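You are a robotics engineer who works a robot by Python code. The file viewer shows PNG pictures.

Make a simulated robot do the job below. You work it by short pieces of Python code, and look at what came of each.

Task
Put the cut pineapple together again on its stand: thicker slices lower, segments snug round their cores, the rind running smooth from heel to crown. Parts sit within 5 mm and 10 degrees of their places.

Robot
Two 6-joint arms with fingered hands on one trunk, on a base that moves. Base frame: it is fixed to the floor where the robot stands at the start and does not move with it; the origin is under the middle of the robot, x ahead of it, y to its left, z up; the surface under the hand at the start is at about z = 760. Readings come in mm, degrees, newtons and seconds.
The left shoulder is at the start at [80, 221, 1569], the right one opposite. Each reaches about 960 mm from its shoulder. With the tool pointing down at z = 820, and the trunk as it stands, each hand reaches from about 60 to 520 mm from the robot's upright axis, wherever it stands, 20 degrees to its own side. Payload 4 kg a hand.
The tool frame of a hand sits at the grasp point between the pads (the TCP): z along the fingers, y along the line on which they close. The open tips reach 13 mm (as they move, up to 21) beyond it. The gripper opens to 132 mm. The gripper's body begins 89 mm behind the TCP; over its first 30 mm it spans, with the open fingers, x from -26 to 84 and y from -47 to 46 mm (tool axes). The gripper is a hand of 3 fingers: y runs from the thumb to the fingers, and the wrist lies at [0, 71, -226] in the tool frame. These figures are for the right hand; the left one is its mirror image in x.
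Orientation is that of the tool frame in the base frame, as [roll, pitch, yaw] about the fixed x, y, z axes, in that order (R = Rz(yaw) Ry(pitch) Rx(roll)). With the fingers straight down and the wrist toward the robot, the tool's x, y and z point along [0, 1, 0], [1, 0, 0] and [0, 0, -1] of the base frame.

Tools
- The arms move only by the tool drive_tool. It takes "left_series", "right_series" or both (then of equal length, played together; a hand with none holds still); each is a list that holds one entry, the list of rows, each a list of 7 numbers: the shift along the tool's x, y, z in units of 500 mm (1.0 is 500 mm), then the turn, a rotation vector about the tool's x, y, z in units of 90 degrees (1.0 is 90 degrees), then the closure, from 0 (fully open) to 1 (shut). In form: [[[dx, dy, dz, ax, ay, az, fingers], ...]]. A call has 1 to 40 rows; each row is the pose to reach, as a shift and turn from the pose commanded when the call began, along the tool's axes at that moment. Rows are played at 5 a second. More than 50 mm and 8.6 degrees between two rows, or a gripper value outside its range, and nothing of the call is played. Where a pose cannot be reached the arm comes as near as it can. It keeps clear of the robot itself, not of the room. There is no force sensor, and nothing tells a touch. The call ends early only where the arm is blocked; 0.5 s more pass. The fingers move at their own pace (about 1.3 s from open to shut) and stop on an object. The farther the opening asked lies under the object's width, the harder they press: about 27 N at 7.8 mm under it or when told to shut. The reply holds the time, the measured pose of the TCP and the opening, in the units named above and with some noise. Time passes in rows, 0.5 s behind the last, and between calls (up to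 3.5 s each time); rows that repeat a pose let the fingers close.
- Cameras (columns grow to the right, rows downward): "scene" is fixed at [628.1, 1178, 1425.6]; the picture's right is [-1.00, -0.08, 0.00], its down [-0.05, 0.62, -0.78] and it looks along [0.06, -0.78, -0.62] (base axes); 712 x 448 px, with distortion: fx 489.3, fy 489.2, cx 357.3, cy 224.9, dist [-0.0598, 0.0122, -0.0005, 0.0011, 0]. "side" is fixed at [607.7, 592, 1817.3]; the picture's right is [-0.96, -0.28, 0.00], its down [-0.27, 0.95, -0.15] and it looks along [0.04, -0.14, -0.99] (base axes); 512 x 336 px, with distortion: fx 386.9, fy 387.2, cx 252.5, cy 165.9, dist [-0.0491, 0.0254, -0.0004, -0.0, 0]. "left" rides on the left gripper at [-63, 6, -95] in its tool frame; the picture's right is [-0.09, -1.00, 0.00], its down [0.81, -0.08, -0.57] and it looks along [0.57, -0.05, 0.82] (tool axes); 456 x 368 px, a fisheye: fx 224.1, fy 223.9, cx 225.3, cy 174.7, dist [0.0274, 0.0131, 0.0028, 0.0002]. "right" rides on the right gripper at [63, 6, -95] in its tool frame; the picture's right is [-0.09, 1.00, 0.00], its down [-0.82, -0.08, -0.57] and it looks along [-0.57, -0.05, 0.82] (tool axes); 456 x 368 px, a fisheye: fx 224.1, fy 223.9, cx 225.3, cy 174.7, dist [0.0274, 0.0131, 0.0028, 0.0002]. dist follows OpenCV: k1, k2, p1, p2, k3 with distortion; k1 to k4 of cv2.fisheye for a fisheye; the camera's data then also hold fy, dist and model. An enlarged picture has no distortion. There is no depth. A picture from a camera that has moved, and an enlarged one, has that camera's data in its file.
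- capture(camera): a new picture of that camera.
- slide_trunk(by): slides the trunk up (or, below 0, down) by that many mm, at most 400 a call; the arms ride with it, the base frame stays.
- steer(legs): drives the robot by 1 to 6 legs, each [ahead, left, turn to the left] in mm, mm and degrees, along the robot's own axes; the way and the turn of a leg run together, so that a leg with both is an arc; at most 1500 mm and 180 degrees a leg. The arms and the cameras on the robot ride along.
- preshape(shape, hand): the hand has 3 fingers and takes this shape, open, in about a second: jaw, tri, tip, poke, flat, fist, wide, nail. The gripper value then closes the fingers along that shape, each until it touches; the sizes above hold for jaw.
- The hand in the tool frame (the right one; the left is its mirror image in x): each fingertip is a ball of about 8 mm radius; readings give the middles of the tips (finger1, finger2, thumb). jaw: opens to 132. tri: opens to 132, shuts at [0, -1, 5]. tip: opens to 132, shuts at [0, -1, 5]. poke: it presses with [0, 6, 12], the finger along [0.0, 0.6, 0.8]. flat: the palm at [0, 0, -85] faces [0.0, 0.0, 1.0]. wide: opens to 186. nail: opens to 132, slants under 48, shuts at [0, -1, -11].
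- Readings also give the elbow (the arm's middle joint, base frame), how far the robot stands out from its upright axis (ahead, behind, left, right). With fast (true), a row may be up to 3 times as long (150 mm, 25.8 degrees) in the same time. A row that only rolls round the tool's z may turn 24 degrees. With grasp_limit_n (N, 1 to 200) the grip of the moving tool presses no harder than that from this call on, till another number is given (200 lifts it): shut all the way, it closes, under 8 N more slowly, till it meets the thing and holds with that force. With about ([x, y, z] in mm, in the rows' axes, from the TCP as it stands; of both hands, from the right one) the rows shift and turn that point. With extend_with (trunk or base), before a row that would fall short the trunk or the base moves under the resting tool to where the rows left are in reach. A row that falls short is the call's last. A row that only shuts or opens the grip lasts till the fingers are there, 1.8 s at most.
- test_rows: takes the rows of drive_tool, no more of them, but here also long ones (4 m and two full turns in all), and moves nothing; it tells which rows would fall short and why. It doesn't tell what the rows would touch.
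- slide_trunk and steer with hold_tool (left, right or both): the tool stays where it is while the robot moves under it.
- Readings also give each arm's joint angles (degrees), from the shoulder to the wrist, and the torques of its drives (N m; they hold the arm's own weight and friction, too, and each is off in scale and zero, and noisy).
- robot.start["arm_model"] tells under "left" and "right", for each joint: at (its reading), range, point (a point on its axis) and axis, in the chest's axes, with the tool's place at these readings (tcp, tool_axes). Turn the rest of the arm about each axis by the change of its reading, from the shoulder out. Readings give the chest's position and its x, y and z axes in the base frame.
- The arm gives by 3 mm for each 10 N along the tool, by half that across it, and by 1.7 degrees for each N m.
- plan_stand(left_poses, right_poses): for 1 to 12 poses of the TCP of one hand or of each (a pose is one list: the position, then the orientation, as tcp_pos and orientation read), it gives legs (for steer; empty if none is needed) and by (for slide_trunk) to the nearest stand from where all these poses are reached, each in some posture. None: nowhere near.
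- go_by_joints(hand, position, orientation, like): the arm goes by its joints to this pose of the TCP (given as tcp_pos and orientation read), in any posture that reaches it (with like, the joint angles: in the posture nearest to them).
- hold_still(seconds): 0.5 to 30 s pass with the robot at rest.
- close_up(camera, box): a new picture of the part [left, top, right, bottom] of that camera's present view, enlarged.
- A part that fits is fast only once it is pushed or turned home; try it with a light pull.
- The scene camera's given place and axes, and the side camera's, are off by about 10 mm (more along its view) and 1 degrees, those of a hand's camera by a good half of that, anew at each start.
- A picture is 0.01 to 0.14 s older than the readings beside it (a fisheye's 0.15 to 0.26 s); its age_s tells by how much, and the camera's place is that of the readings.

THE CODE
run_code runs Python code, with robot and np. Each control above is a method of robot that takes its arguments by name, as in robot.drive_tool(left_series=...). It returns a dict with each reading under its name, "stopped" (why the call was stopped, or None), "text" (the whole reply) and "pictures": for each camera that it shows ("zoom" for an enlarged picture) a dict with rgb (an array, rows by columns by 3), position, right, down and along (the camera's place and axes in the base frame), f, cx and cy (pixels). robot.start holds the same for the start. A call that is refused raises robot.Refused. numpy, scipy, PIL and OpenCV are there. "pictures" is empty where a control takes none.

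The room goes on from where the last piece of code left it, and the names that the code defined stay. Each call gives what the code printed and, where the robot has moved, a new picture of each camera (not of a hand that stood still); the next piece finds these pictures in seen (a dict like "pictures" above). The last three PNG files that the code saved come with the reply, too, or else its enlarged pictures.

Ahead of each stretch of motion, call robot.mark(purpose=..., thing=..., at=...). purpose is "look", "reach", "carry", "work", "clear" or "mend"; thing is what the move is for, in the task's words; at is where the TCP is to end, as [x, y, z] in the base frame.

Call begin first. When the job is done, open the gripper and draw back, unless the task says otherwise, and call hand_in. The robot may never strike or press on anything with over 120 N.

Request:
begin()

```text
The code runs in /workdir/runs/start0.
clock: 0.0
left_tcp_pos: [727.7, 221.4, 1039.4]
left_orientation: [151.4, 0.0, 89.9]
left_gripper_width: 132.1
left_shape: jaw
left_fingertips: [[-11.8, 73.6, 5.0], [13.3, 74.8, 4.6], [0.0, -75.3, 4.4]]
left_joint angles: [0.0, 36.7, 0.0, 56.6, 0.0, -104.5, 0.0]
left_joint torques: [0.86, 20.49, 0.06, 7.25, -0.01, -0.07, 0.05]
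left_elbow: [331.0, 224.2, 1293.6]
right_tcp_pos: [566.3, 49.3, 996.7]
right_orientation: [-179.9, 0.2, 89.9]
right_gripper_width: 131.8
right_shape: jaw
right_fingertips: [[12.0, 74.1, 5.0], [-12.7, 73.8, 4.8], [-0.5, -75.0, 4.4]]
right_joint angles: [-26.0, 43.1, 0.0, 37.0, 18.2, -115.8, 28.6]
right_joint torques: [0.0, 20.29, 0.59, 6.92, 0.21, -0.5, -0.23]
right_elbow: [332.8, -98.0, 1320.3]
trunk travel left (down, up): [-821.0, 19.0]
robot x, y, heading: [0.3, 0.9, 0.1]
stands out: [807.0, 290.0, 294.0, 315.0]
chest position: [5.9, 0.5, 1568.8]
chest axes: [[1.0, 0.0, -0.0035], [0.0, 1.0, -0.0008], [0.0035, 0.0008, 1.0]]
at 0 s; pictures: scene, right, left, side
```

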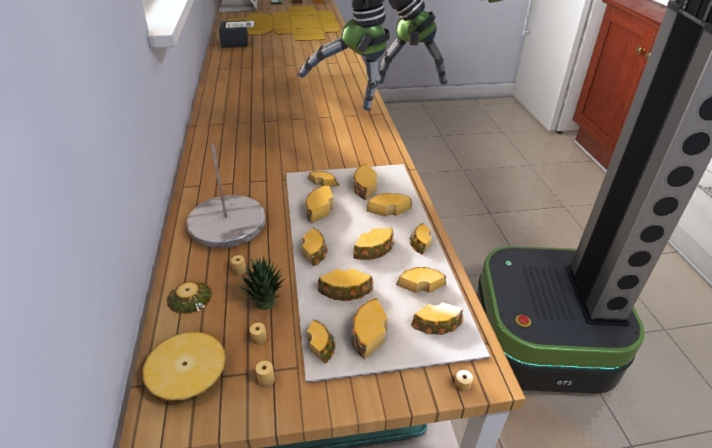

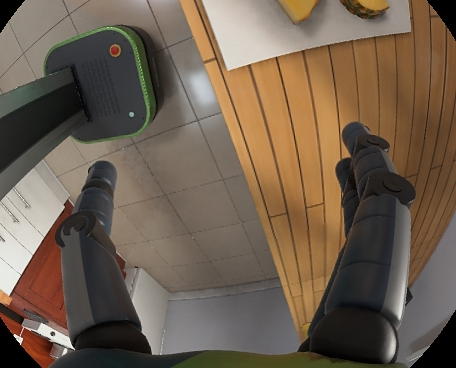

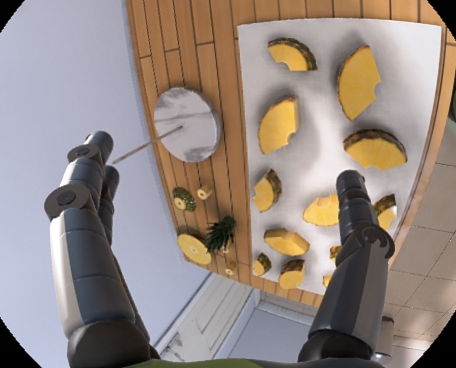

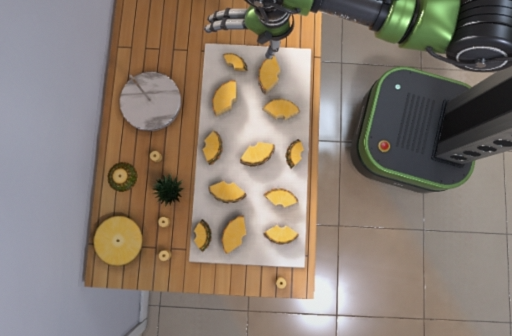

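```python
import json, pickle
from PIL import Image
print(robot.start.keys())
print(robot.start['text'])
print(json.dumps(robot.start['arm_model'],default=str))
for k,v in robot.start['pictures'].items():
    print(k,{a:b for a,b in v.items() if a!='rgb'})
r=robot.close_up(camera='scene',box=[130,130,310,410])
print(r['text']); print({a:b for a,b in r['pictures']['zoom'].items() if a!='rgb'}, r['pictures']['zoom']['rgb'].shape)
r=robot.close_up(camera='scene',box=[280,150,500,400])
r=robot.close_up(camera='side',box=[80,30,330,300])
```

```text
dict_keys(['stopped', 'text', 'clock', 'left_tcp_pos', 'left_orientation', 'left_gripper_width', 'left_shape', 'left_fingertips', 'left_joint angles', 'left_joint torques', 'left_elbow', 'right_tcp_pos', 'right_orientation', 'right_gripper_width', 'right_shape', 'right_fingertips', 'right_joint angles', 'right_joint torques', 'right_elbow', 'trunk travel left (down, up)', 'robot x, y, heading', 'stands out', 'chest position', 'chest axes', 'pictures', 'arm_model'])
clock: 0.0
left_tcp_pos: [727.7, 221.4, 1039.4]
left_orientation: [151.4, 0.0, 89.9]
left_gripper_width: 132.1
left_shape: jaw
left_fingertips: [[-11.8, 73.6, 5.0], [13.3, 74.8, 4.6], [0.0, -75.3, 4.4]]
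left_joint angles: [0.0, 36.7, 0.0, 56.6, 0.0, -104.5, 0.0]
left_joint torques: [0.86, 20.49, 0.06, 7.25, -0.01, -0.07, 0.05]
left_elbow: [331.0, 224.2, 1293.6]
right_tcp_pos: [566.3, 49.3, 996.7]
right_orientation: [-179.9, 0.2, 89.9]
right_gripper_width: 131.8
right_shape: jaw
right_fingertips: [[12.0, 74.1, 5.0], [-12.7, 73.8, 4.8], [-0.5, -75.0, 4.4]]
right_joint angles: [-26.0, 43.1, 0.0, 37.0, 18.2, -115.8, 28.6]
right_joint torques: [0.0, 20.29, 0.59, 6.92, 0.21, -0.5, -0.23]
right_elbow: [332.8, -98.0, 1320.3]
trunk travel left (down, up): [-821.0, 19.0]
robot x, y, heading: [0.3, 0.9, 0.1]
stands out: [807.0, 290.0, 294.0, 315.0]
chest position: [5.9, 0.5, 1568.8]
chest axes: [[1.0, 0.0, -0.0035], [0.0, 1.0, -0.0008], [0.0035, 0.0008, 1.0]]
{"left": {"at": [-0.01, 36.67, 0.0, 56.64, 0.0, -104.53, 0.01], "range": [[-107.0, 107.0], [-66.0, 124.0], [0.0, 0.0], [2.0, 147.0], [-164.0, 164.0], [-115.0, 115.0], [-172.0, 172.0]], "point": [[74.1, 219.5, 104.2], [74.4, 219.6, 0.6], [141.9, 219.7, -89.4], [329.8, 219.8, -276.6], [441.4, 219.8, -307.8], [673.5, 219.8, -293.5], [660.1, 219.8, -362.2]], "axis": [[-0.0035, -0.0008, 1.0], [-0.0001, -1.0, -0.0008], [0.0, 0.0, 0.0], [-0.0001, -1.0, -0.0008], [-0.9981, 0.0001, -0.0613], [-0.0001, -1.0, -0.0008], [0.191, -0.0008, 0.9816]], "slides": [false, false, false, false, false, false, false], "tcp": [721.0, 220.0, -525.2], "tool_axes": [[0.0, 1.0, 0.0008], [0.8747, -0.0004, 0.4846], [0.4846, 0.0007, -0.8747]]}, "right": {"at": [-25.97, 43.08, 0.0, 37.02, 18.16, -115.84, 28.63], "range": [[-107.0, 107.0], [-66.0, 124.0], [0.0, 0.0], [2.0, 147.0], [-164.0, 164.0], [-115.0, 115.0], [-172.0, 172.0]], "point": [[74.1, -222.1, 103.8], [74.4, -222.1, 0.2], [143.8, -188.3, -81.7], [330.5, -97.6, -246.7], [421.8, -53.2, -302.6], [627.9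, 47.2, -341.7], [583.2, 47.2, -395.6]], "axis": [[0.0035, 0.0008, -1.0], [0.4379, -0.899, 0.0009], [0.0, 0.0, 0.0], [0.4379, -0.899, 0.0009], [0.8863, 0.4315, -0.1685], [0.369, -0.8775, -0.3064], [-0.6383, 0.0004, -0.7698]], "slides": [false, false, false, false, false, false, false], "tcp": [558.5, 47.3, -567.8], "tool_axes": [[-0.0001, 1.0, 0.0006], [1.0, 0.0001, 0.0059], [0.0059, 0.0006, -1.0]]}}
scene {'position': array([ 628.1, 1178. , 1425.6]), 'right': array([-0.9967, -0.0814,  0.    ]), 'down': array([-0.0507,  0.621 , -0.7822]), 'along': array([ 0.0636, -0.7796, -0.6231]), 'f': 489.3, 'cx': 357.3, 'cy': 224.9, 'fy': 489.2, 'dist': array([-0.0598,  0.0122, -0.0005,  0.0011,  0.    ]), 'model': 'radial', 'age_s': 0.054}
right {'position': array([ 570.9,  111.2, 1091. ]), 'right': array([ 0.9958, -0.0916, -0.001 ]), 'down': array([-0.0742, -0.8142,  0.5758]), 'along': array([-0.0535, -0.5733, -0.8176]), 'f': 224.1, 'cx': 225.3, 'cy': 174.7, 'fy': 223.9, 'dist': array([0.0274, 0.0131, 0.0028, 0.0002]), 'model': 'fisheye', 'age_s': 0.216}
left {'position': array([ 688.6,  159. , 1123.9]), 'right': array([-0.874 , -0.0947, -0.4767]), 'down': array([-0.3435,  0.8142,  0.4681]), 'along': array([ 0.3438,  0.5729, -0.744 ]), 'f': 224.1, 'cx': 225.3, 'cy': 174.7, 'fy': 223.9, 'dist': array([0.0274, 0.0131, 0.0028, 0.0002]), 'model': 'fisheye', 'age_s': 0.182}
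side {'position': array([ 607.7,  592. , 1817.3]), 'right': array([-0.9609, -0.277 ,  0.    ]), 'down': array([-0.2738,  0.95  , -0.1502]), 'along': array([ 0.0416, -0.1443, -0.9887]), 'f': 386.9, 'cx': 252.5, 'cy': 165.9, 'fy': 387.2, 'dist': array([-0.0491,  0.0254, -0.0004, -0.    ,  0.    ]), 'model': 'radial', 'age_s': 0.094}
1.57 times; it has an f, cx and cy of its own
{'position': array([ 628.1, 1178. , 1425.6]), 'right': array([-0.9967, -0.0814,  0.    ]), 'down': array([-0.0507,  0.621 , -0.7822]), 'along': array([ 0.0636, -0.7796, -0.6231]), 'f': 768.8, 'cx': 575.9, 'cy': 151.4, 'age_s': 0.054} (449, 712, 3)
at 0 s; pictures: 002_zoom.png, 003_zoom.png, 004_zoom.png
```

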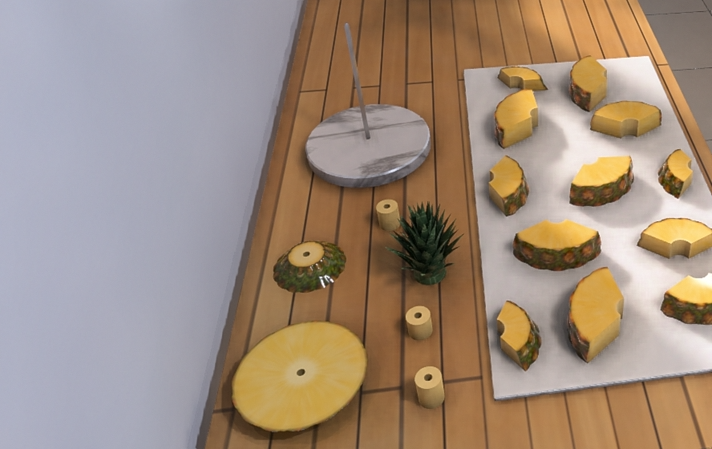

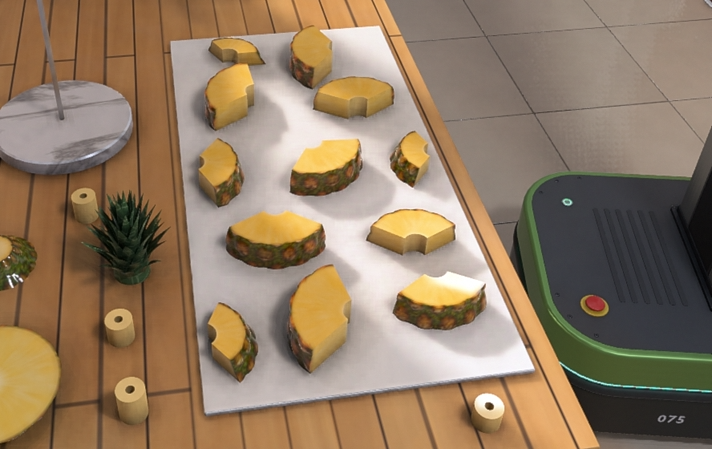

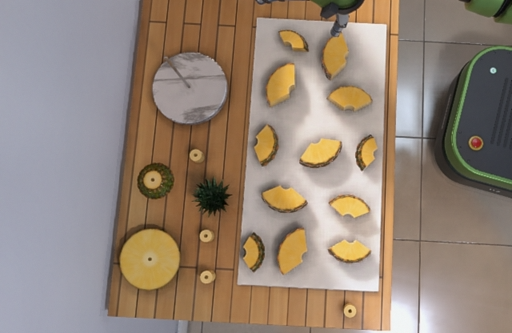

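```python
import cv2, os
def camd(p): return {k:v for k,v in p.items()}
def mosaic(cam, box, Z=6):
    W,H={'scene':(712,448),'side':(512,336)}[cam]
    w,h=W/Z,H/Z
    base=robot.start['pictures'][cam]
    F=base['f']*Z
    tiles=[]
    xs=np.arange(box[0],box[2]-w*0.2,w*0.8); ys=np.arange(box[1],box[3]-h*0.2,h*0.8)
    for y in ys:
        for x in xs:
            x0=int(min(x,W-w-1)); y0=int(min(y,H-h-1))
            r=robot.close_up(camera=cam,box=[x0,y0,int(x0+w),int(y0+h)])
            tiles.append(r['pictures']['zoom'])
    # bounds
    lo=np.array([1e9,1e9]);hi=-lo
    for t in tiles:
        hh,ww=t['rgb'].shape[:2]
        a=np.array([-t['cx'],-t['cy']])/t['f']*F; b=np.array([ww-t['cx'],hh-t['cy']])/t['f']*F
        lo=np.minimum(lo,a);hi=np.maximum(hi,b)
    lo=np.floor(lo); sz=np.ceil(hi-lo).astype(int)
    acc=np.zeros((sz[1],sz[0],3),np.float32); wt=np.zeros((sz[1],sz[0]),np.float32)
    for t in tiles:
        s=F/t['f']
        M=np.array([[s,0,-t['cx']*s-lo[0]],[0,s,-t['cy']*s-lo[1]]])
        hh,ww=t['rgb'].shape[:2]
        wx=np.minimum(np.arange(ww),np.arange(ww)[::-1]); wy=np.minimum(np.arange(hh),np.arange(hh)[::-1])
        wgt=np.clip(np.minimum(wx[None],wy[:,None])-1,0,30).astype(np.float32)
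        im=cv2.warpAffine(t['rgb'].astype(np.float32),M,tuple(sz),flags=cv2.INTER_CUBIC)
        w_=cv2.warpAffine(wgt,M,tuple(sz))
        acc+=im*w_[...,None]; wt+=w_
    out=np.clip(acc/np.maximum(wt,1e-6)[...,None],0,255).astype(np.uint8)
    return dict(rgb=out,position=tiles[0]['position'],right=tiles[0]['right'],down=tiles[0]['down'],along=tiles[0]['along'],f=F,cx=-lo[0],cy=-lo[1])
MS=mosaic('scene',[135,135,500,410])
MD=mosaic('side',[85,35,320,300])
print(MS['rgb'].shape,MS['f'],MS['cx'],MS['cy']); print(MD['rgb'].shape,MD['f'],MD['cx'],MD['cy'])
Image.fromarray(MS['rgb']).save('MS.png'); Image.fromarray(MD['rgb']).save('MD.png')
print(os.getcwd())
```

```text
(1913, 2478, 3) 2935.8 1374.0 551.0
(1703, 1769, 3) 2321.3999999999996 1025.0 795.0
/workdir/runs/start0
at 0 s; pictures: MD.png
```

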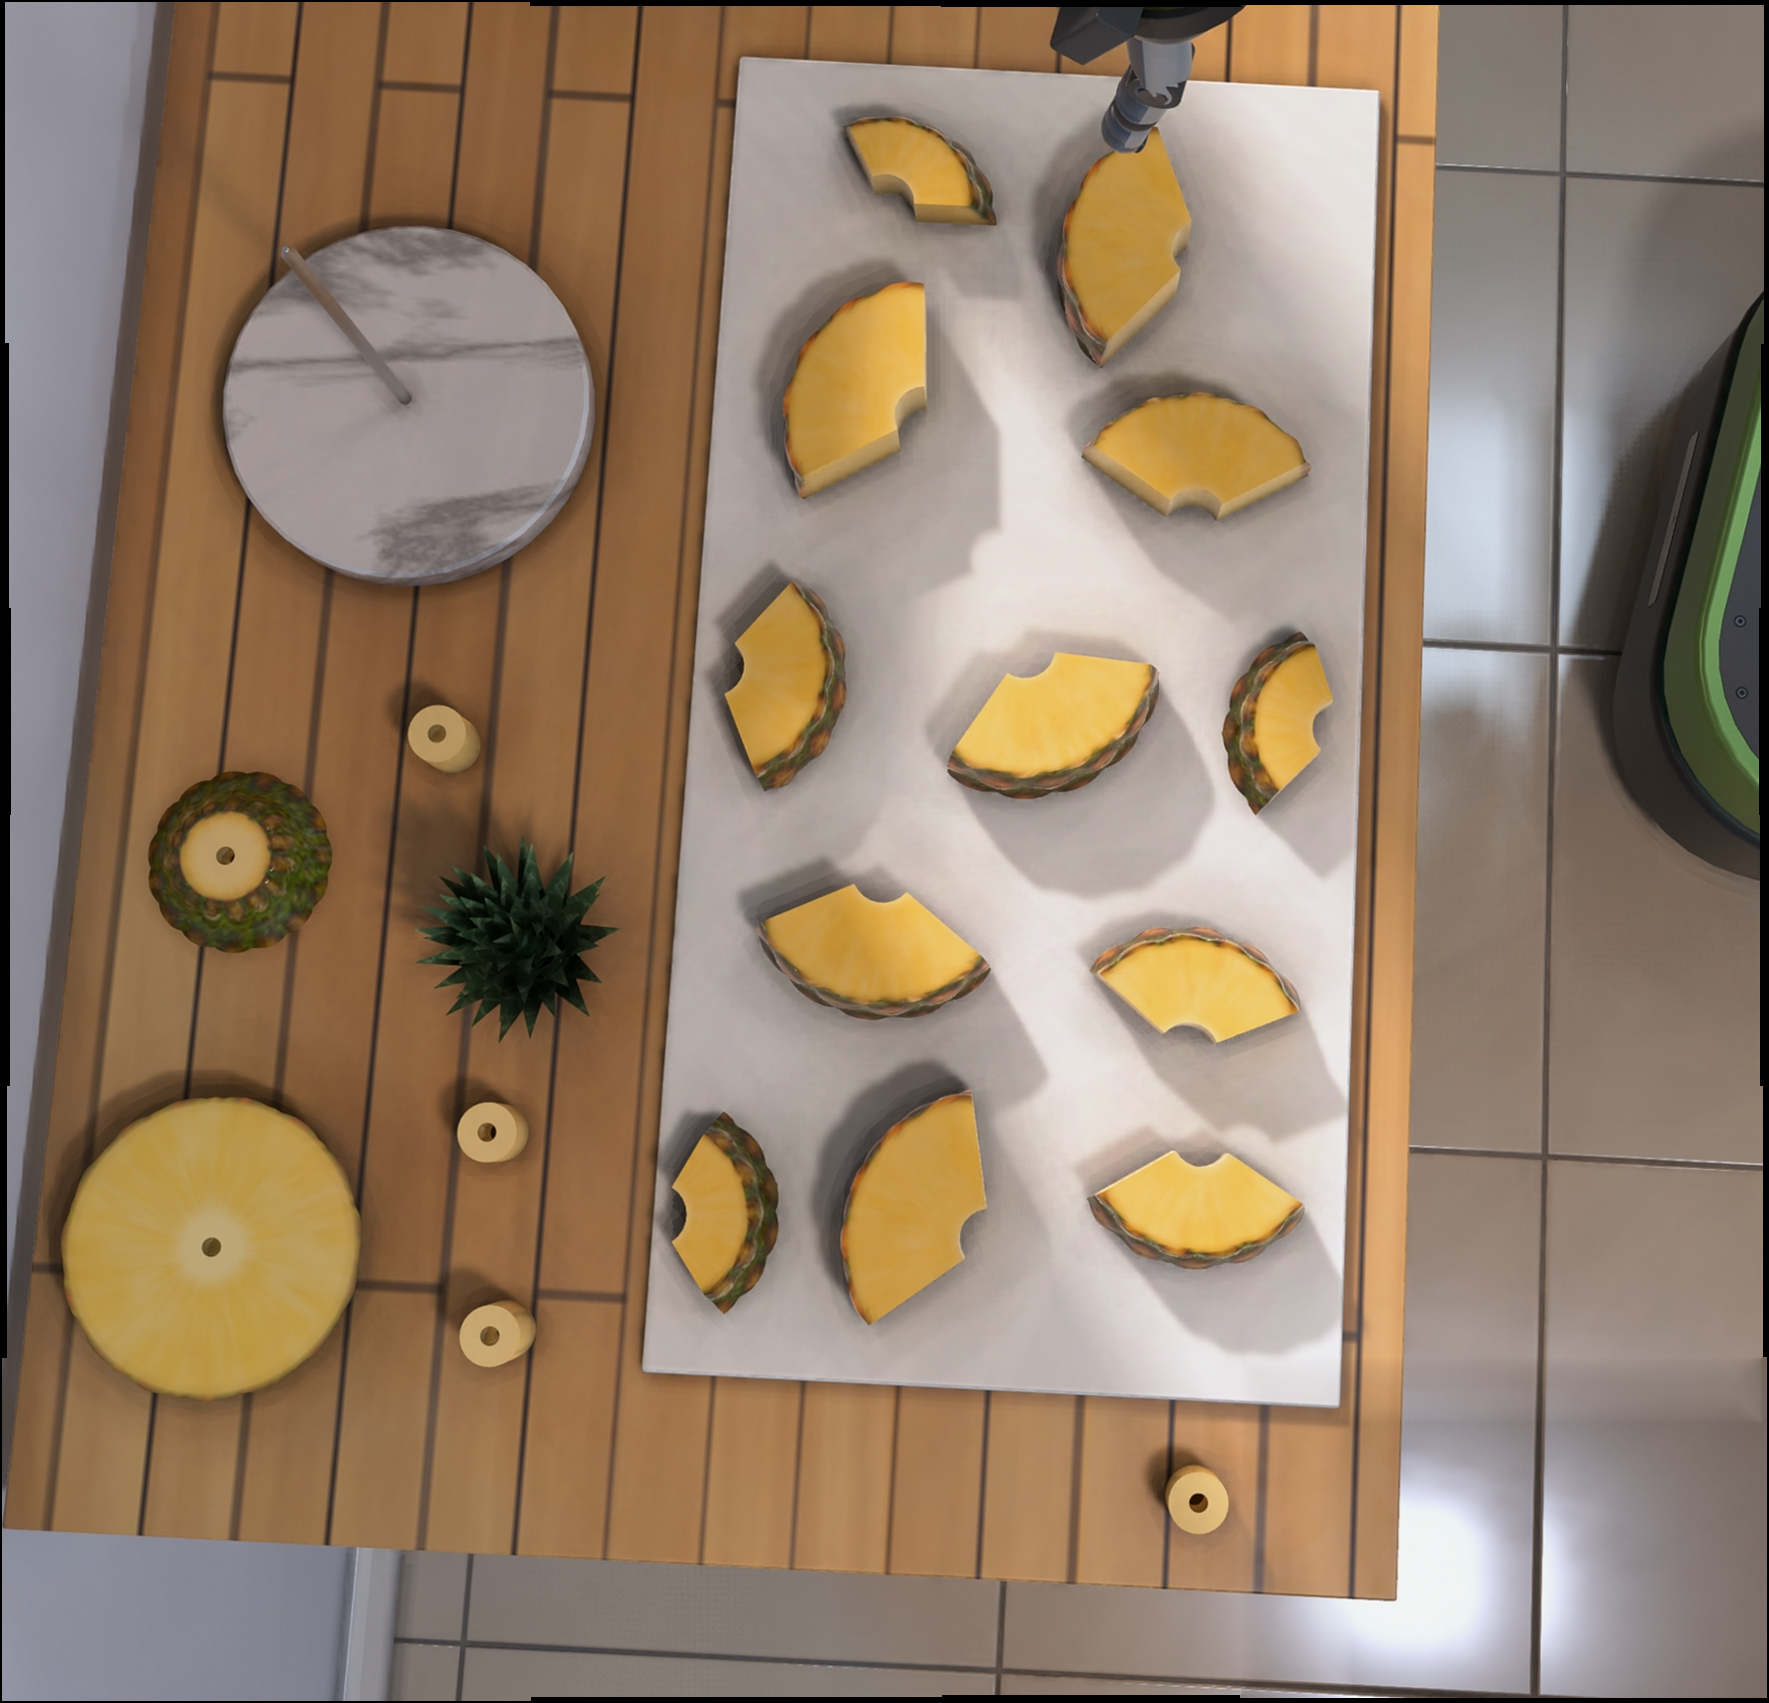

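View /workdir/runs/start0/MS.png

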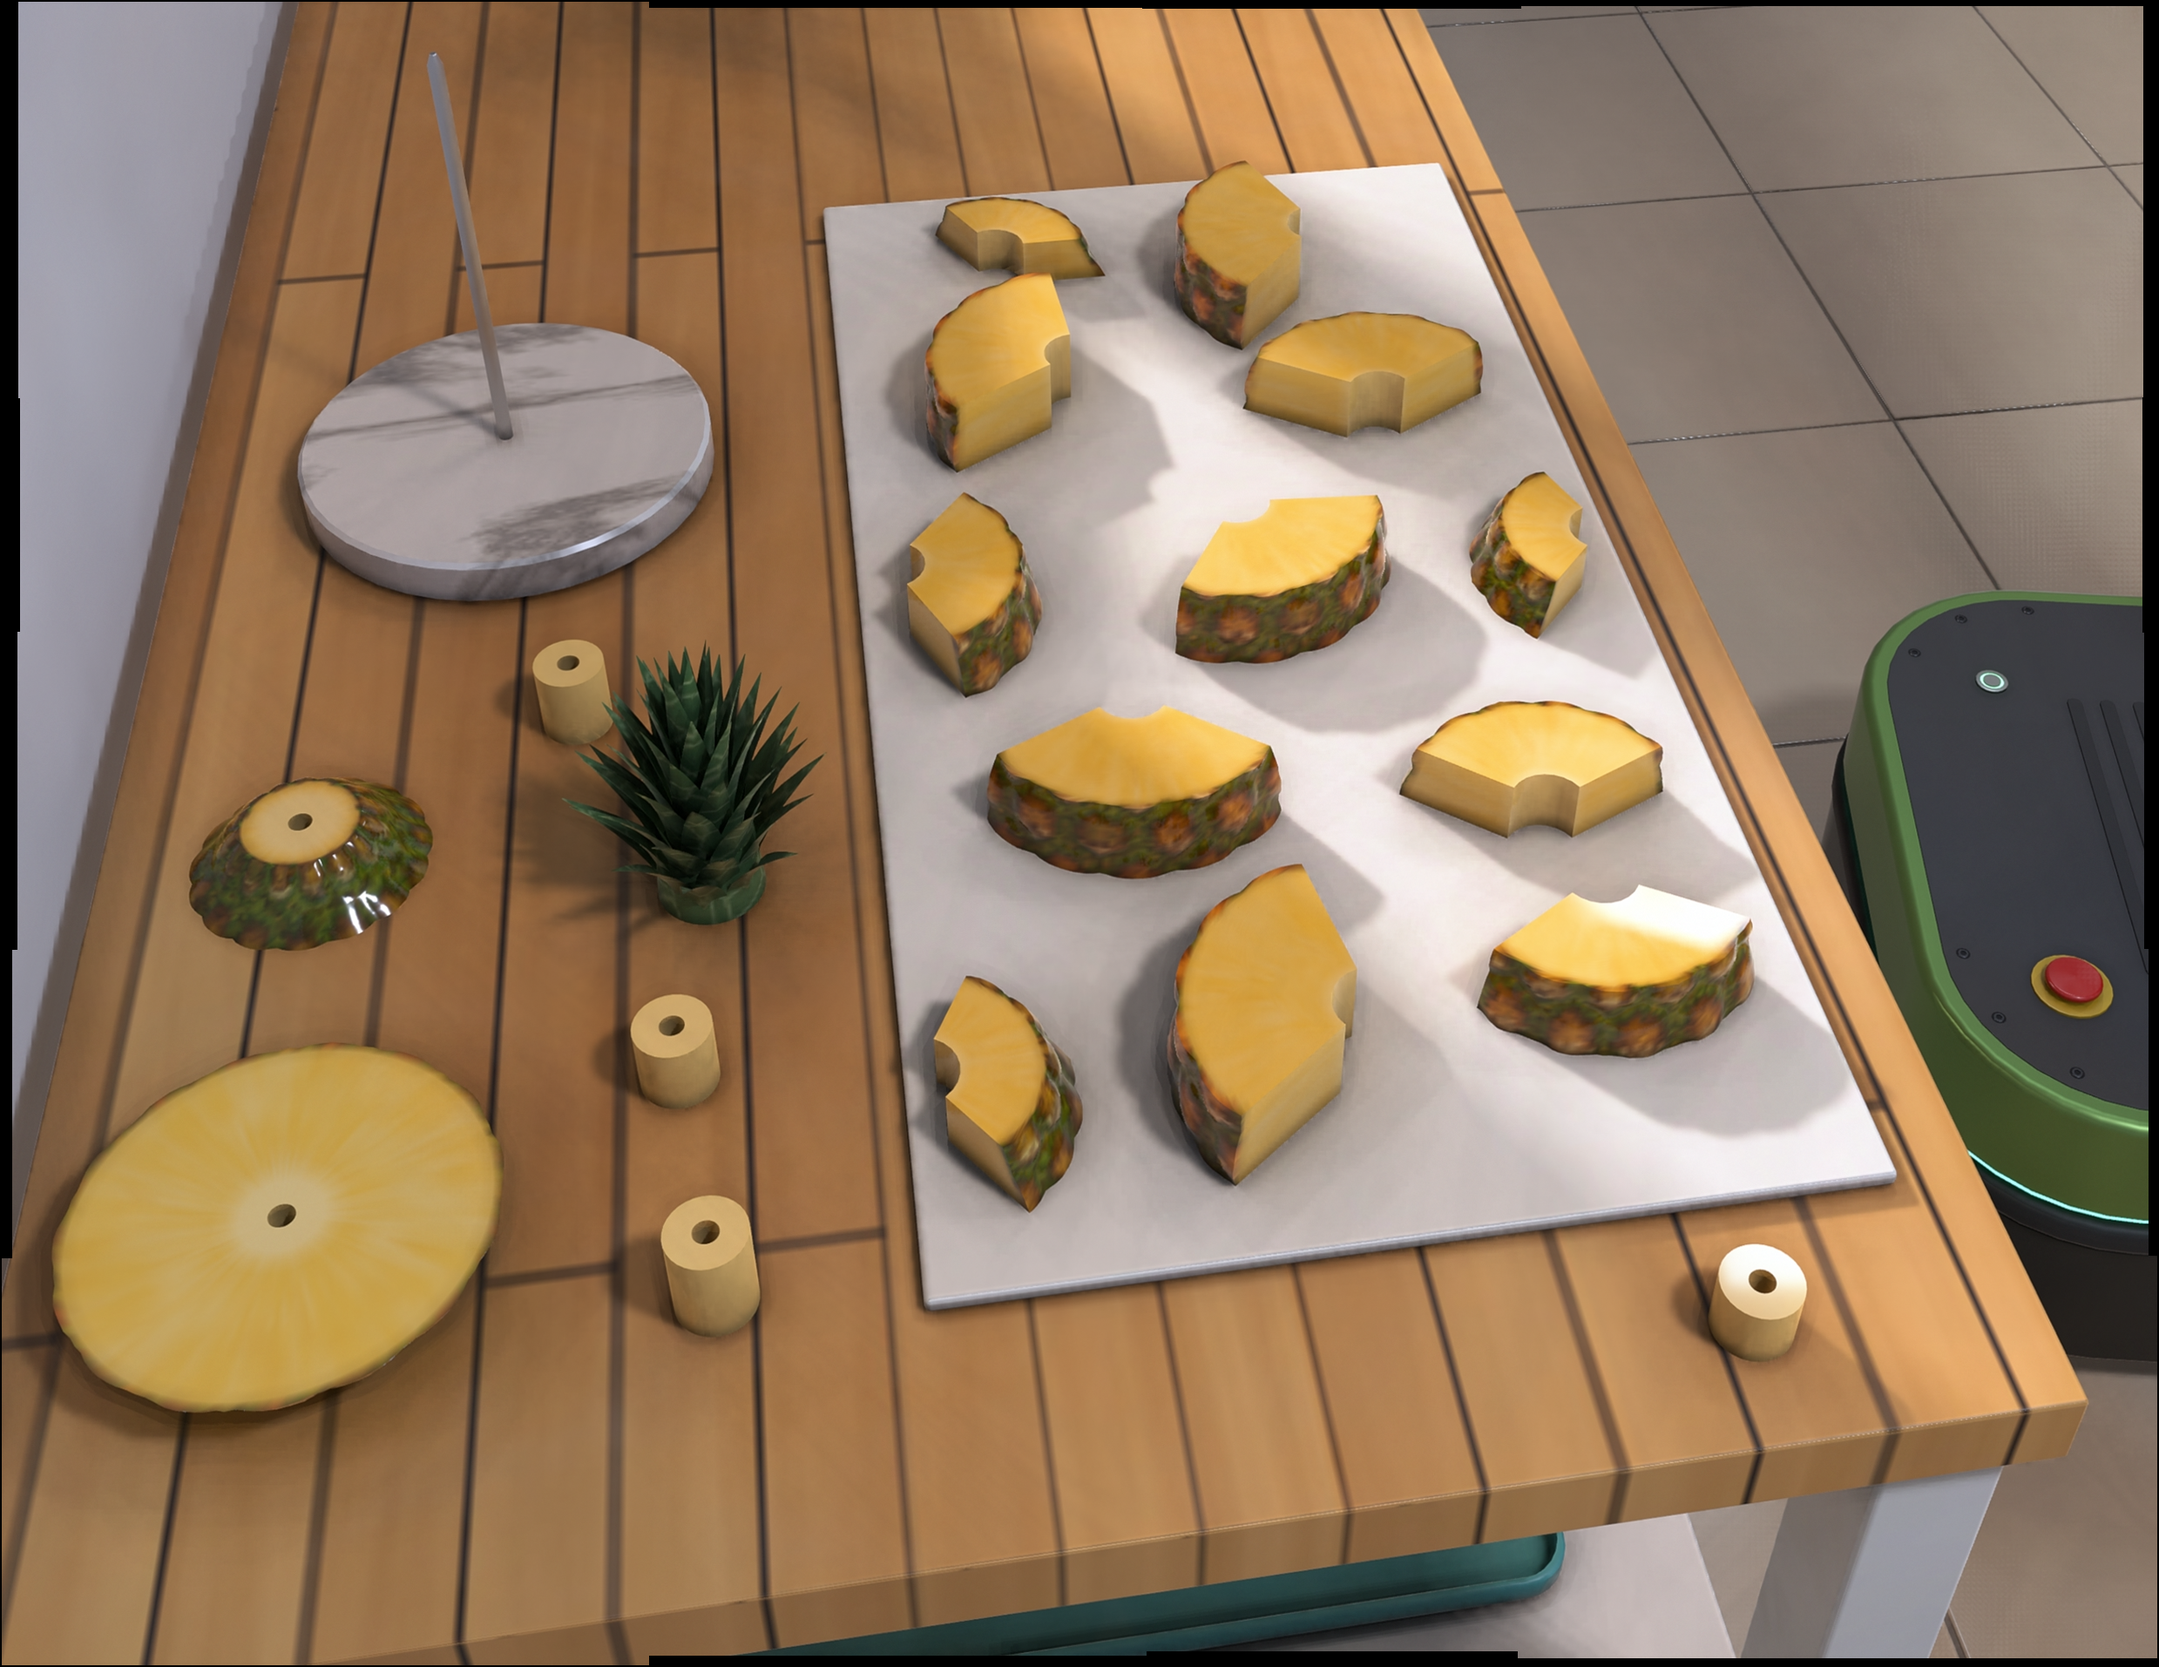

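```python
HS=mosaic('scene',[285,0,470,125])
HD=mosaic('side',[195,0,400,75])
Image.fromarray(HS['rgb']).save('HS.png'); Image.fromarray(HD['rgb']).save('HD.png')
for k in (HS,HD): print(k['rgb'].shape,k['cx'],k['cy'])
import glob
print(len(glob.glob('*.png')))
Image.fromarray(HS['rgb']).save('a.png'); Image.fromarray(HD['rgb']).save('b.png')
```

```text
(819, 1302, 3) 445.0 1371.0
(614, 1356, 3) 354.0 1009.0
4
at 0 s; pictures: HD.png, a.png, b.png
```

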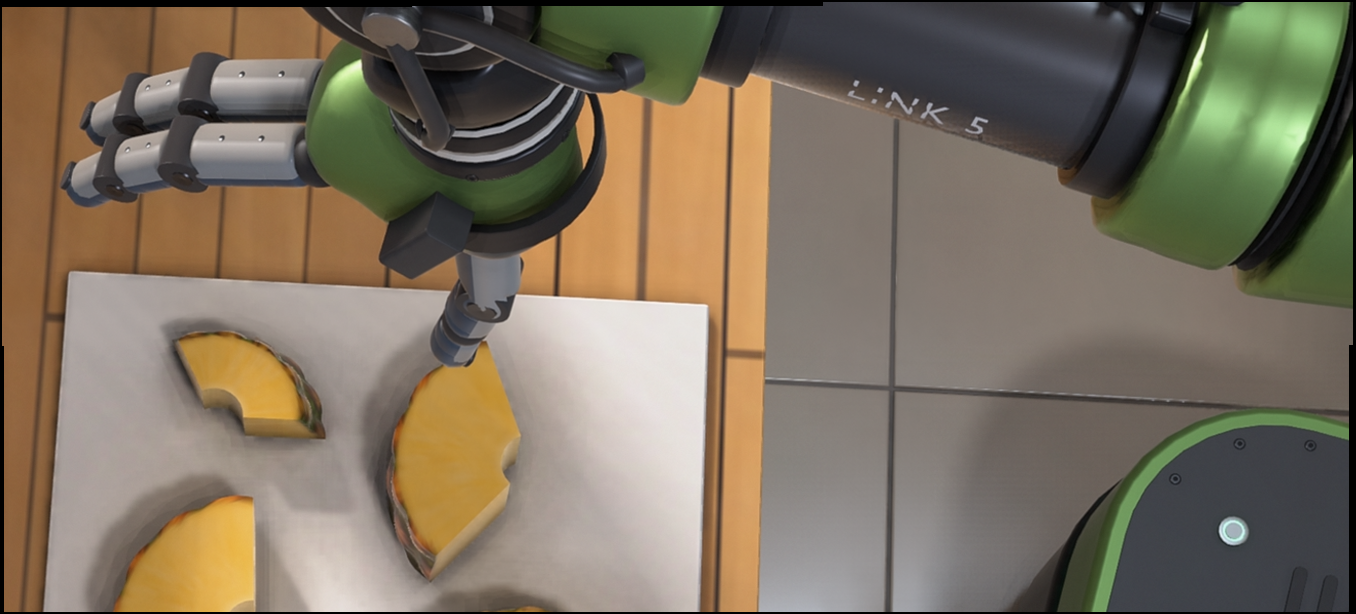

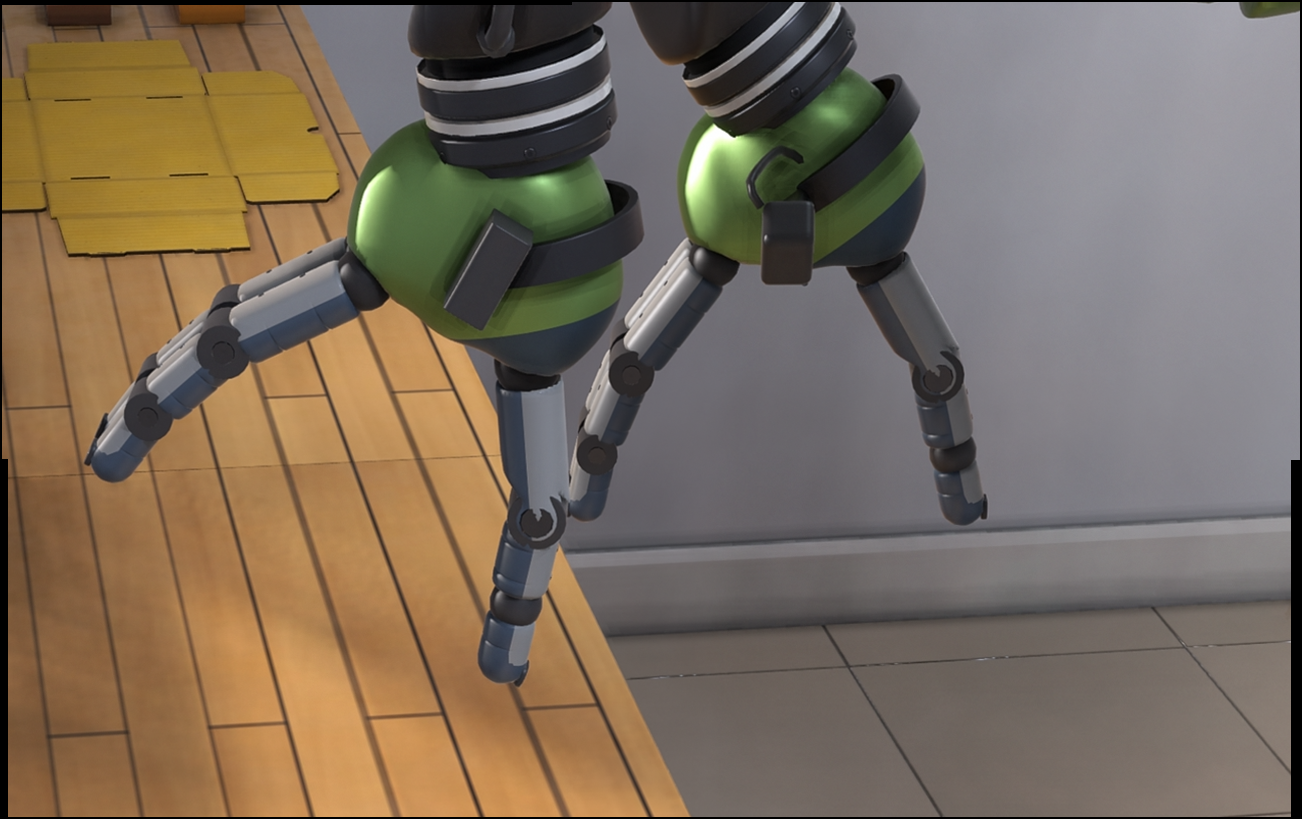

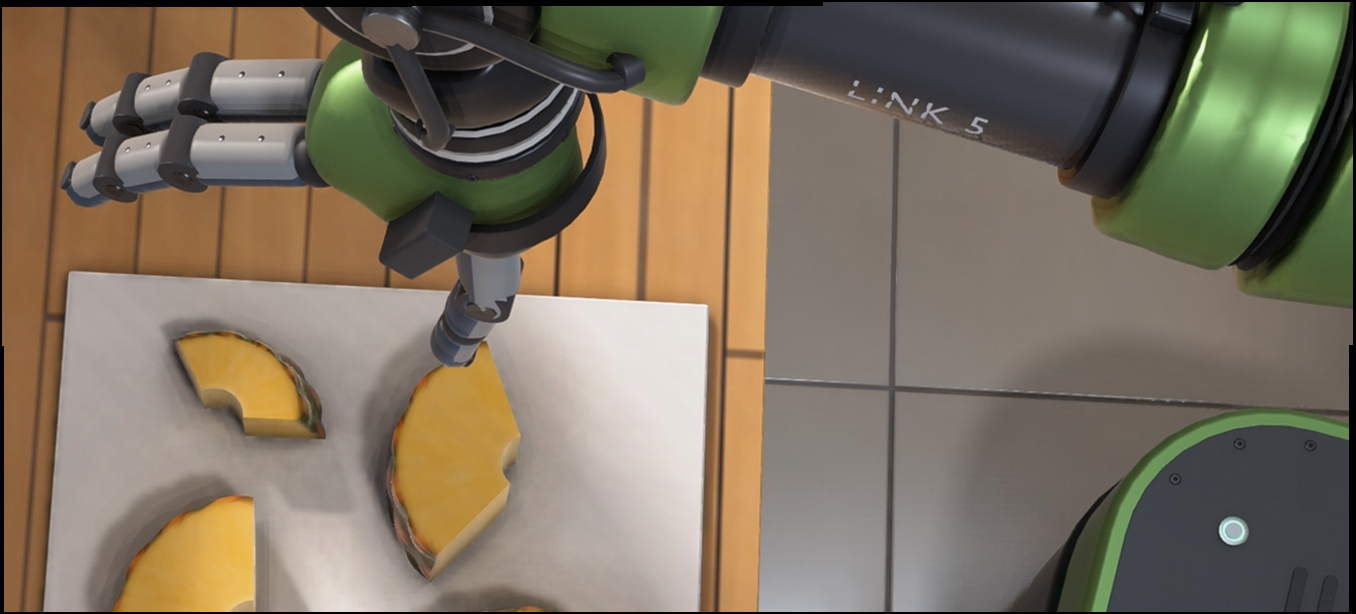

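```python
from scipy.spatial.transform import Rotation as Rot
from scipy.optimize import least_squares
np.set_printoptions(precision=2,suppress=True,linewidth=160)
def Rrpy(o): return Rot.from_euler('xyz',o,degrees=True).as_matrix()
def camR(p):
    R=np.array([p['right'],p['down'],p['along']]).T
    u,s,vt=np.linalg.svd(R); return u@vt
k=2478/2184
segD={1:[(846,128),(872,177),(914,205),(972,207)],2:[(1157,128),(1190,219),(1179,271),(1101,345)],3:[(924,283),(926,386),(897,429),(797,480)],
4:[(1090,443),(1170,500),(1219,503),(1306,460)],5:[(793,583),(735,642),(725,694),(757,772)],6:[(1153,664),(1056,652),(1009,673),(949,758)],
7:[(1315,643),(1333,700),(1321,749),(1277,793)],8:[(761,921),(854,884),(907,892),(986,960)],9:[(1097,975),(1165,1032),(1217,1042),(1296,1011)],
10:[(705,1134),(672,1186),(672,1241),(704,1292)],11:[(970,1091),(986,1207),(964,1258),(868,1324)],12:[(1096,1197),(1173,1151),(1227,1153),(1299,1204)]}
segS={1:[(957,208),(988,233),(1035,245),(1094,241)],2:[(1260,163),(1315,210),(1315,238),(1261,289)],3:[(1063,278),(1081,338),(1062,371),(965,414)],
4:[(1272,361),(1367,386),(1421,382),(1496,346)],5:[(976,498),(920,551),(918,590),(966,643)],6:[(1394,501),(1286,506),(1238,529),(1196,594)],
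7:[(1561,478),(1600,515),(1605,551),(1574,587)],8:[(1009,762),(1113,716),(1177,714),(1286,755)],9:[(1434,761),(1532,795),(1598,795),(1679,758)],
10:[(978,988),(945,1050),(956,1108),(1012,1159)],11:[(1317,875),(1371,978),(1360,1034),(1254,1124)],12:[(1512,961),(1591,903),(1658,895),(1771,930)]}
PT={'b1':((835,211),(741,58)),'b2':((1455,166),(1378,91)),'b3':((938,1315),(644,1369)),'b4':((1917,1186),(1339,1405)),'tc':((2110,1417),(1396,1599)),
'c1':((574,669.5),(436.5,733)),'c2':((679,1037),(487,1132)),'c3':((713.5,1246),(490,1336)),'c4':((1783,1295.5),(1198.5,1503)),
'heel':((285,1229),(211.5,1247)),'cap':((303.5,831),(225.5,856)),'tip':((438,56),(286,251)),'base':((511,439),(405,398)),
't1':((1521,193),(1437,141)),'t2':((493,1297),(357,1284)),'t3':((627,1281),(538,1294)),'t4':((371,279),(291,80)),'t5':((548,266),(462,90)),'t6':((727,253),(632,98))}
del PT['t2'],PT['t3']
for i in segD:
    for j in range(4): PT[f's{i}_{j}']=(segS[i][j],segD[i][j])
def nrm(M,uv): return np.array([(uv[0]-M['cx'])/M['f'],(uv[1]-M['cy'])/M['f']])
OBS=[]
for n,(a,b) in PT.items():
    OBS.append((n,'scene',nrm(MS,(np.array(a)+.5)*k-.5))); OBS.append((n,'side',nrm(MD,b)))
C0={c:(np.array(robot.start['pictures'][c]['position'],float),camR(robot.start['pictures'][c])) for c in ('scene','side')}
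def tri(rays):
    A=np.zeros((3,3));b=np.zeros(3)
    for o,d in rays:
        d=d/np.linalg.norm(d);P=np.eye(3)-np.outer(d,d);A+=P;b+=P@o
    return np.linalg.solve(A,b)
st=robot.start
def tipsW(r,h): return np.array(r[h+'_tcp_pos'])+np.array(r[h+'_fingertips'])@Rrpy(r[h+'_orientation']).T
print(tipsW(st,'left'),tipsW(st,'right'))
def proj0(c,M,X):
    p,R=C0[c]; x=(X-p)@R; return x[...,:2]/x[...,2:]*M['f']+[M['cx'],M['cy']]
print(proj0('scene',HS,tipsW(st,'left')),proj0('scene',HS,tipsW(st,'right')),proj0('side',HD,tipsW(st,'left')))
for n in ['b1','b2','b3','b4','tc','tip','base','heel','c1']:
    print(n,tri([(C0[c][0],C0[c][1]@np.r_[x,1]) for m,c,x in OBS if m==n]))
zl=[robot.close_up(camera='left',box=b)['pictures']['zoom'] for b in ([100,60,260,200],[230,10,450,190],[160,170,350,310])]
for z in zl: print({a:b for a,b in z.items() if a!='rgb'},z['rgb'].shape)
```

```text
[[ 794.69  209.48 1070.24]
 [ 795.6   234.58 1071.17]
 [ 663.69  221.51  999.49]] [[640.41  61.15 991.53]
 [640.07  36.45 991.82]
 [491.29  48.92 992.43]]
[[185.52 383.69]
 [171.19 408.17]
 [567.67 610.58]] [[ 647.07  459.17]
 [ 649.7   434.83]
 [1032.    456.84]] [[140.47 133.25]
 [116.49 196.62]
 [485.1  352.41]]
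b1 [894.49 120.34 739.8 ]
b2 [589.84  48.54 737.35]
b3 [745.74 733.98 747.19]
b4 [443.97 662.23 746.11]
tc [397.29 736.5  741.93]
tip [988.4  336.15 941.35]
base [990.6  336.34 758.33]
heel [942.92 734.04 767.61]
c1 [921.19 486.39 769.25]
{'position': array([ 688.6,  159. , 1123.9]), 'right': array([-0.87, -0.09, -0.48]), 'down': array([-0.34,  0.81,  0.47]), 'along': array([ 0.34,  0.57, -0.74]), 'f': 537.5, 'cx': 364.5, 'cy': 361.1, 'age_s': 0.182} (456, 456, 3)
{'position': array([ 688.6,  159. , 1123.9]), 'right': array([-0.87, -0.09, -0.48]), 'down': array([-0.34,  0.81,  0.47]), 'along': array([ 0.34,  0.57, -0.74]), 'f': 203.3, 'cx': 19.8, 'cy': 435.8, 'age_s': 0.182} (456, 456, 3)
{'position': array([ 688.6,  159. , 1123.9]), 'right': array([-0.87, -0.09, -0.48]), 'down': array([-0.34,  0.81,  0.47]), 'along': array([ 0.34,  0.57, -0.74]), 'f': 439.0, 'cx': 148.1, 'cy': 65.9, 'age_s': 0.182} (456, 456, 3)
at 0 s; pictures: 059_zoom.png, 060_zoom.png, 061_zoom.png
```

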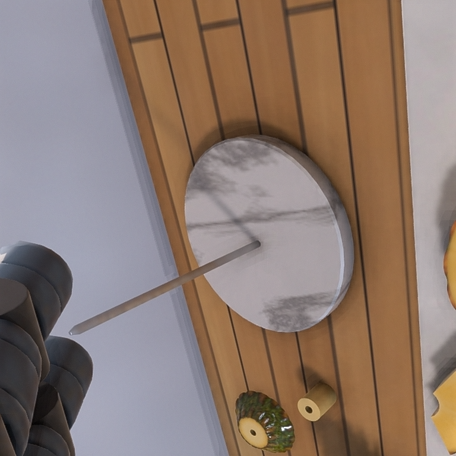

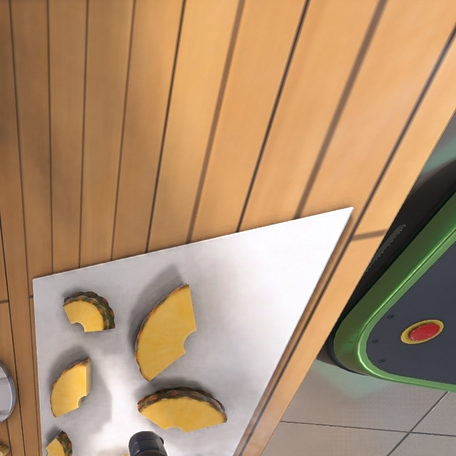

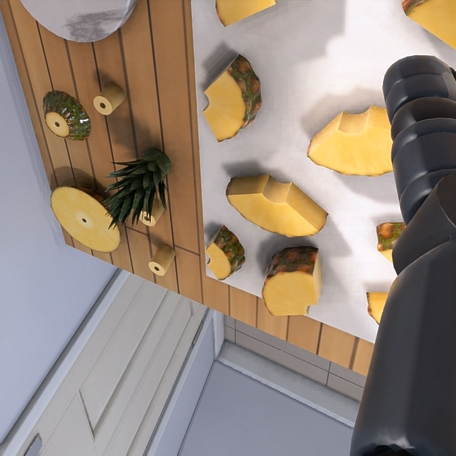

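```python
def fish_unproj(p,uv):
    K=np.array([[p['f'],0,p['cx']],[0,p['fy'],p['cy']],[0,0,1]])
    return cv2.fisheye.undistortPoints(np.array(uv,float).reshape(-1,1,2),K,np.array(p['dist'],float).reshape(4,1)).reshape(-1,2)
def fish_proj(p,xn):
    K=np.array([[p['f'],0,p['cx']],[0,p['fy'],p['cy']],[0,0,1]])
    return cv2.fisheye.distortPoints(np.array(xn,float).reshape(-1,1,2),K,np.array(p['dist'],float).reshape(4,1)).reshape(-1,2)
def montage(ims,cols,sz=None):
    if sz: ims=[cv2.resize(i,sz,interpolation=cv2.INTER_CUBIC) for i in ims]
    h=max(i.shape[0] for i in ims); w=max(i.shape[1] for i in ims)
    rows=(len(ims)+cols-1)//cols
    o=np.zeros((rows*h,cols*w,3),np.uint8)
    for n,i in enumerate(ims): o[(n//cols)*h:(n//cols)*h+i.shape[0],(n%cols)*w:(n%cols)*w+i.shape[1]]=i
    return o
def save(im,n='a.png'): Image.fromarray(im).save(n)
ZT=[robot.close_up(camera=c,box=b)['pictures']['zoom'] for c,b in [('left',[65,115,145,195]),('left',[315,150,395,230]),('right',[315,110,395,190]),('right',[60,140,140,220]),('right',[195,20,275,100]),('right',[355,0,435,80])]]
for z in ZT: print(z['f'],z['cx'],z['cy'],z['rgb'].shape)
save(montage([np.clip(255*(z['rgb']/255.)**0.7,0,255).astype(np.uint8) for z in ZT],3))
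```

```text
918.5 799.5 327.3 (456, 456, 3)
880.8 -371.6 152.0 (456, 456, 3)
867.7 -366.1 348.4 (456, 456, 3)
912.3 819.1 201.0 (456, 456, 3)
953.9 177.7 785.6 (456, 456, 3)
277.6 -139.6 595.2 (456, 456, 3)
at 0 s; pictures: a.png
```

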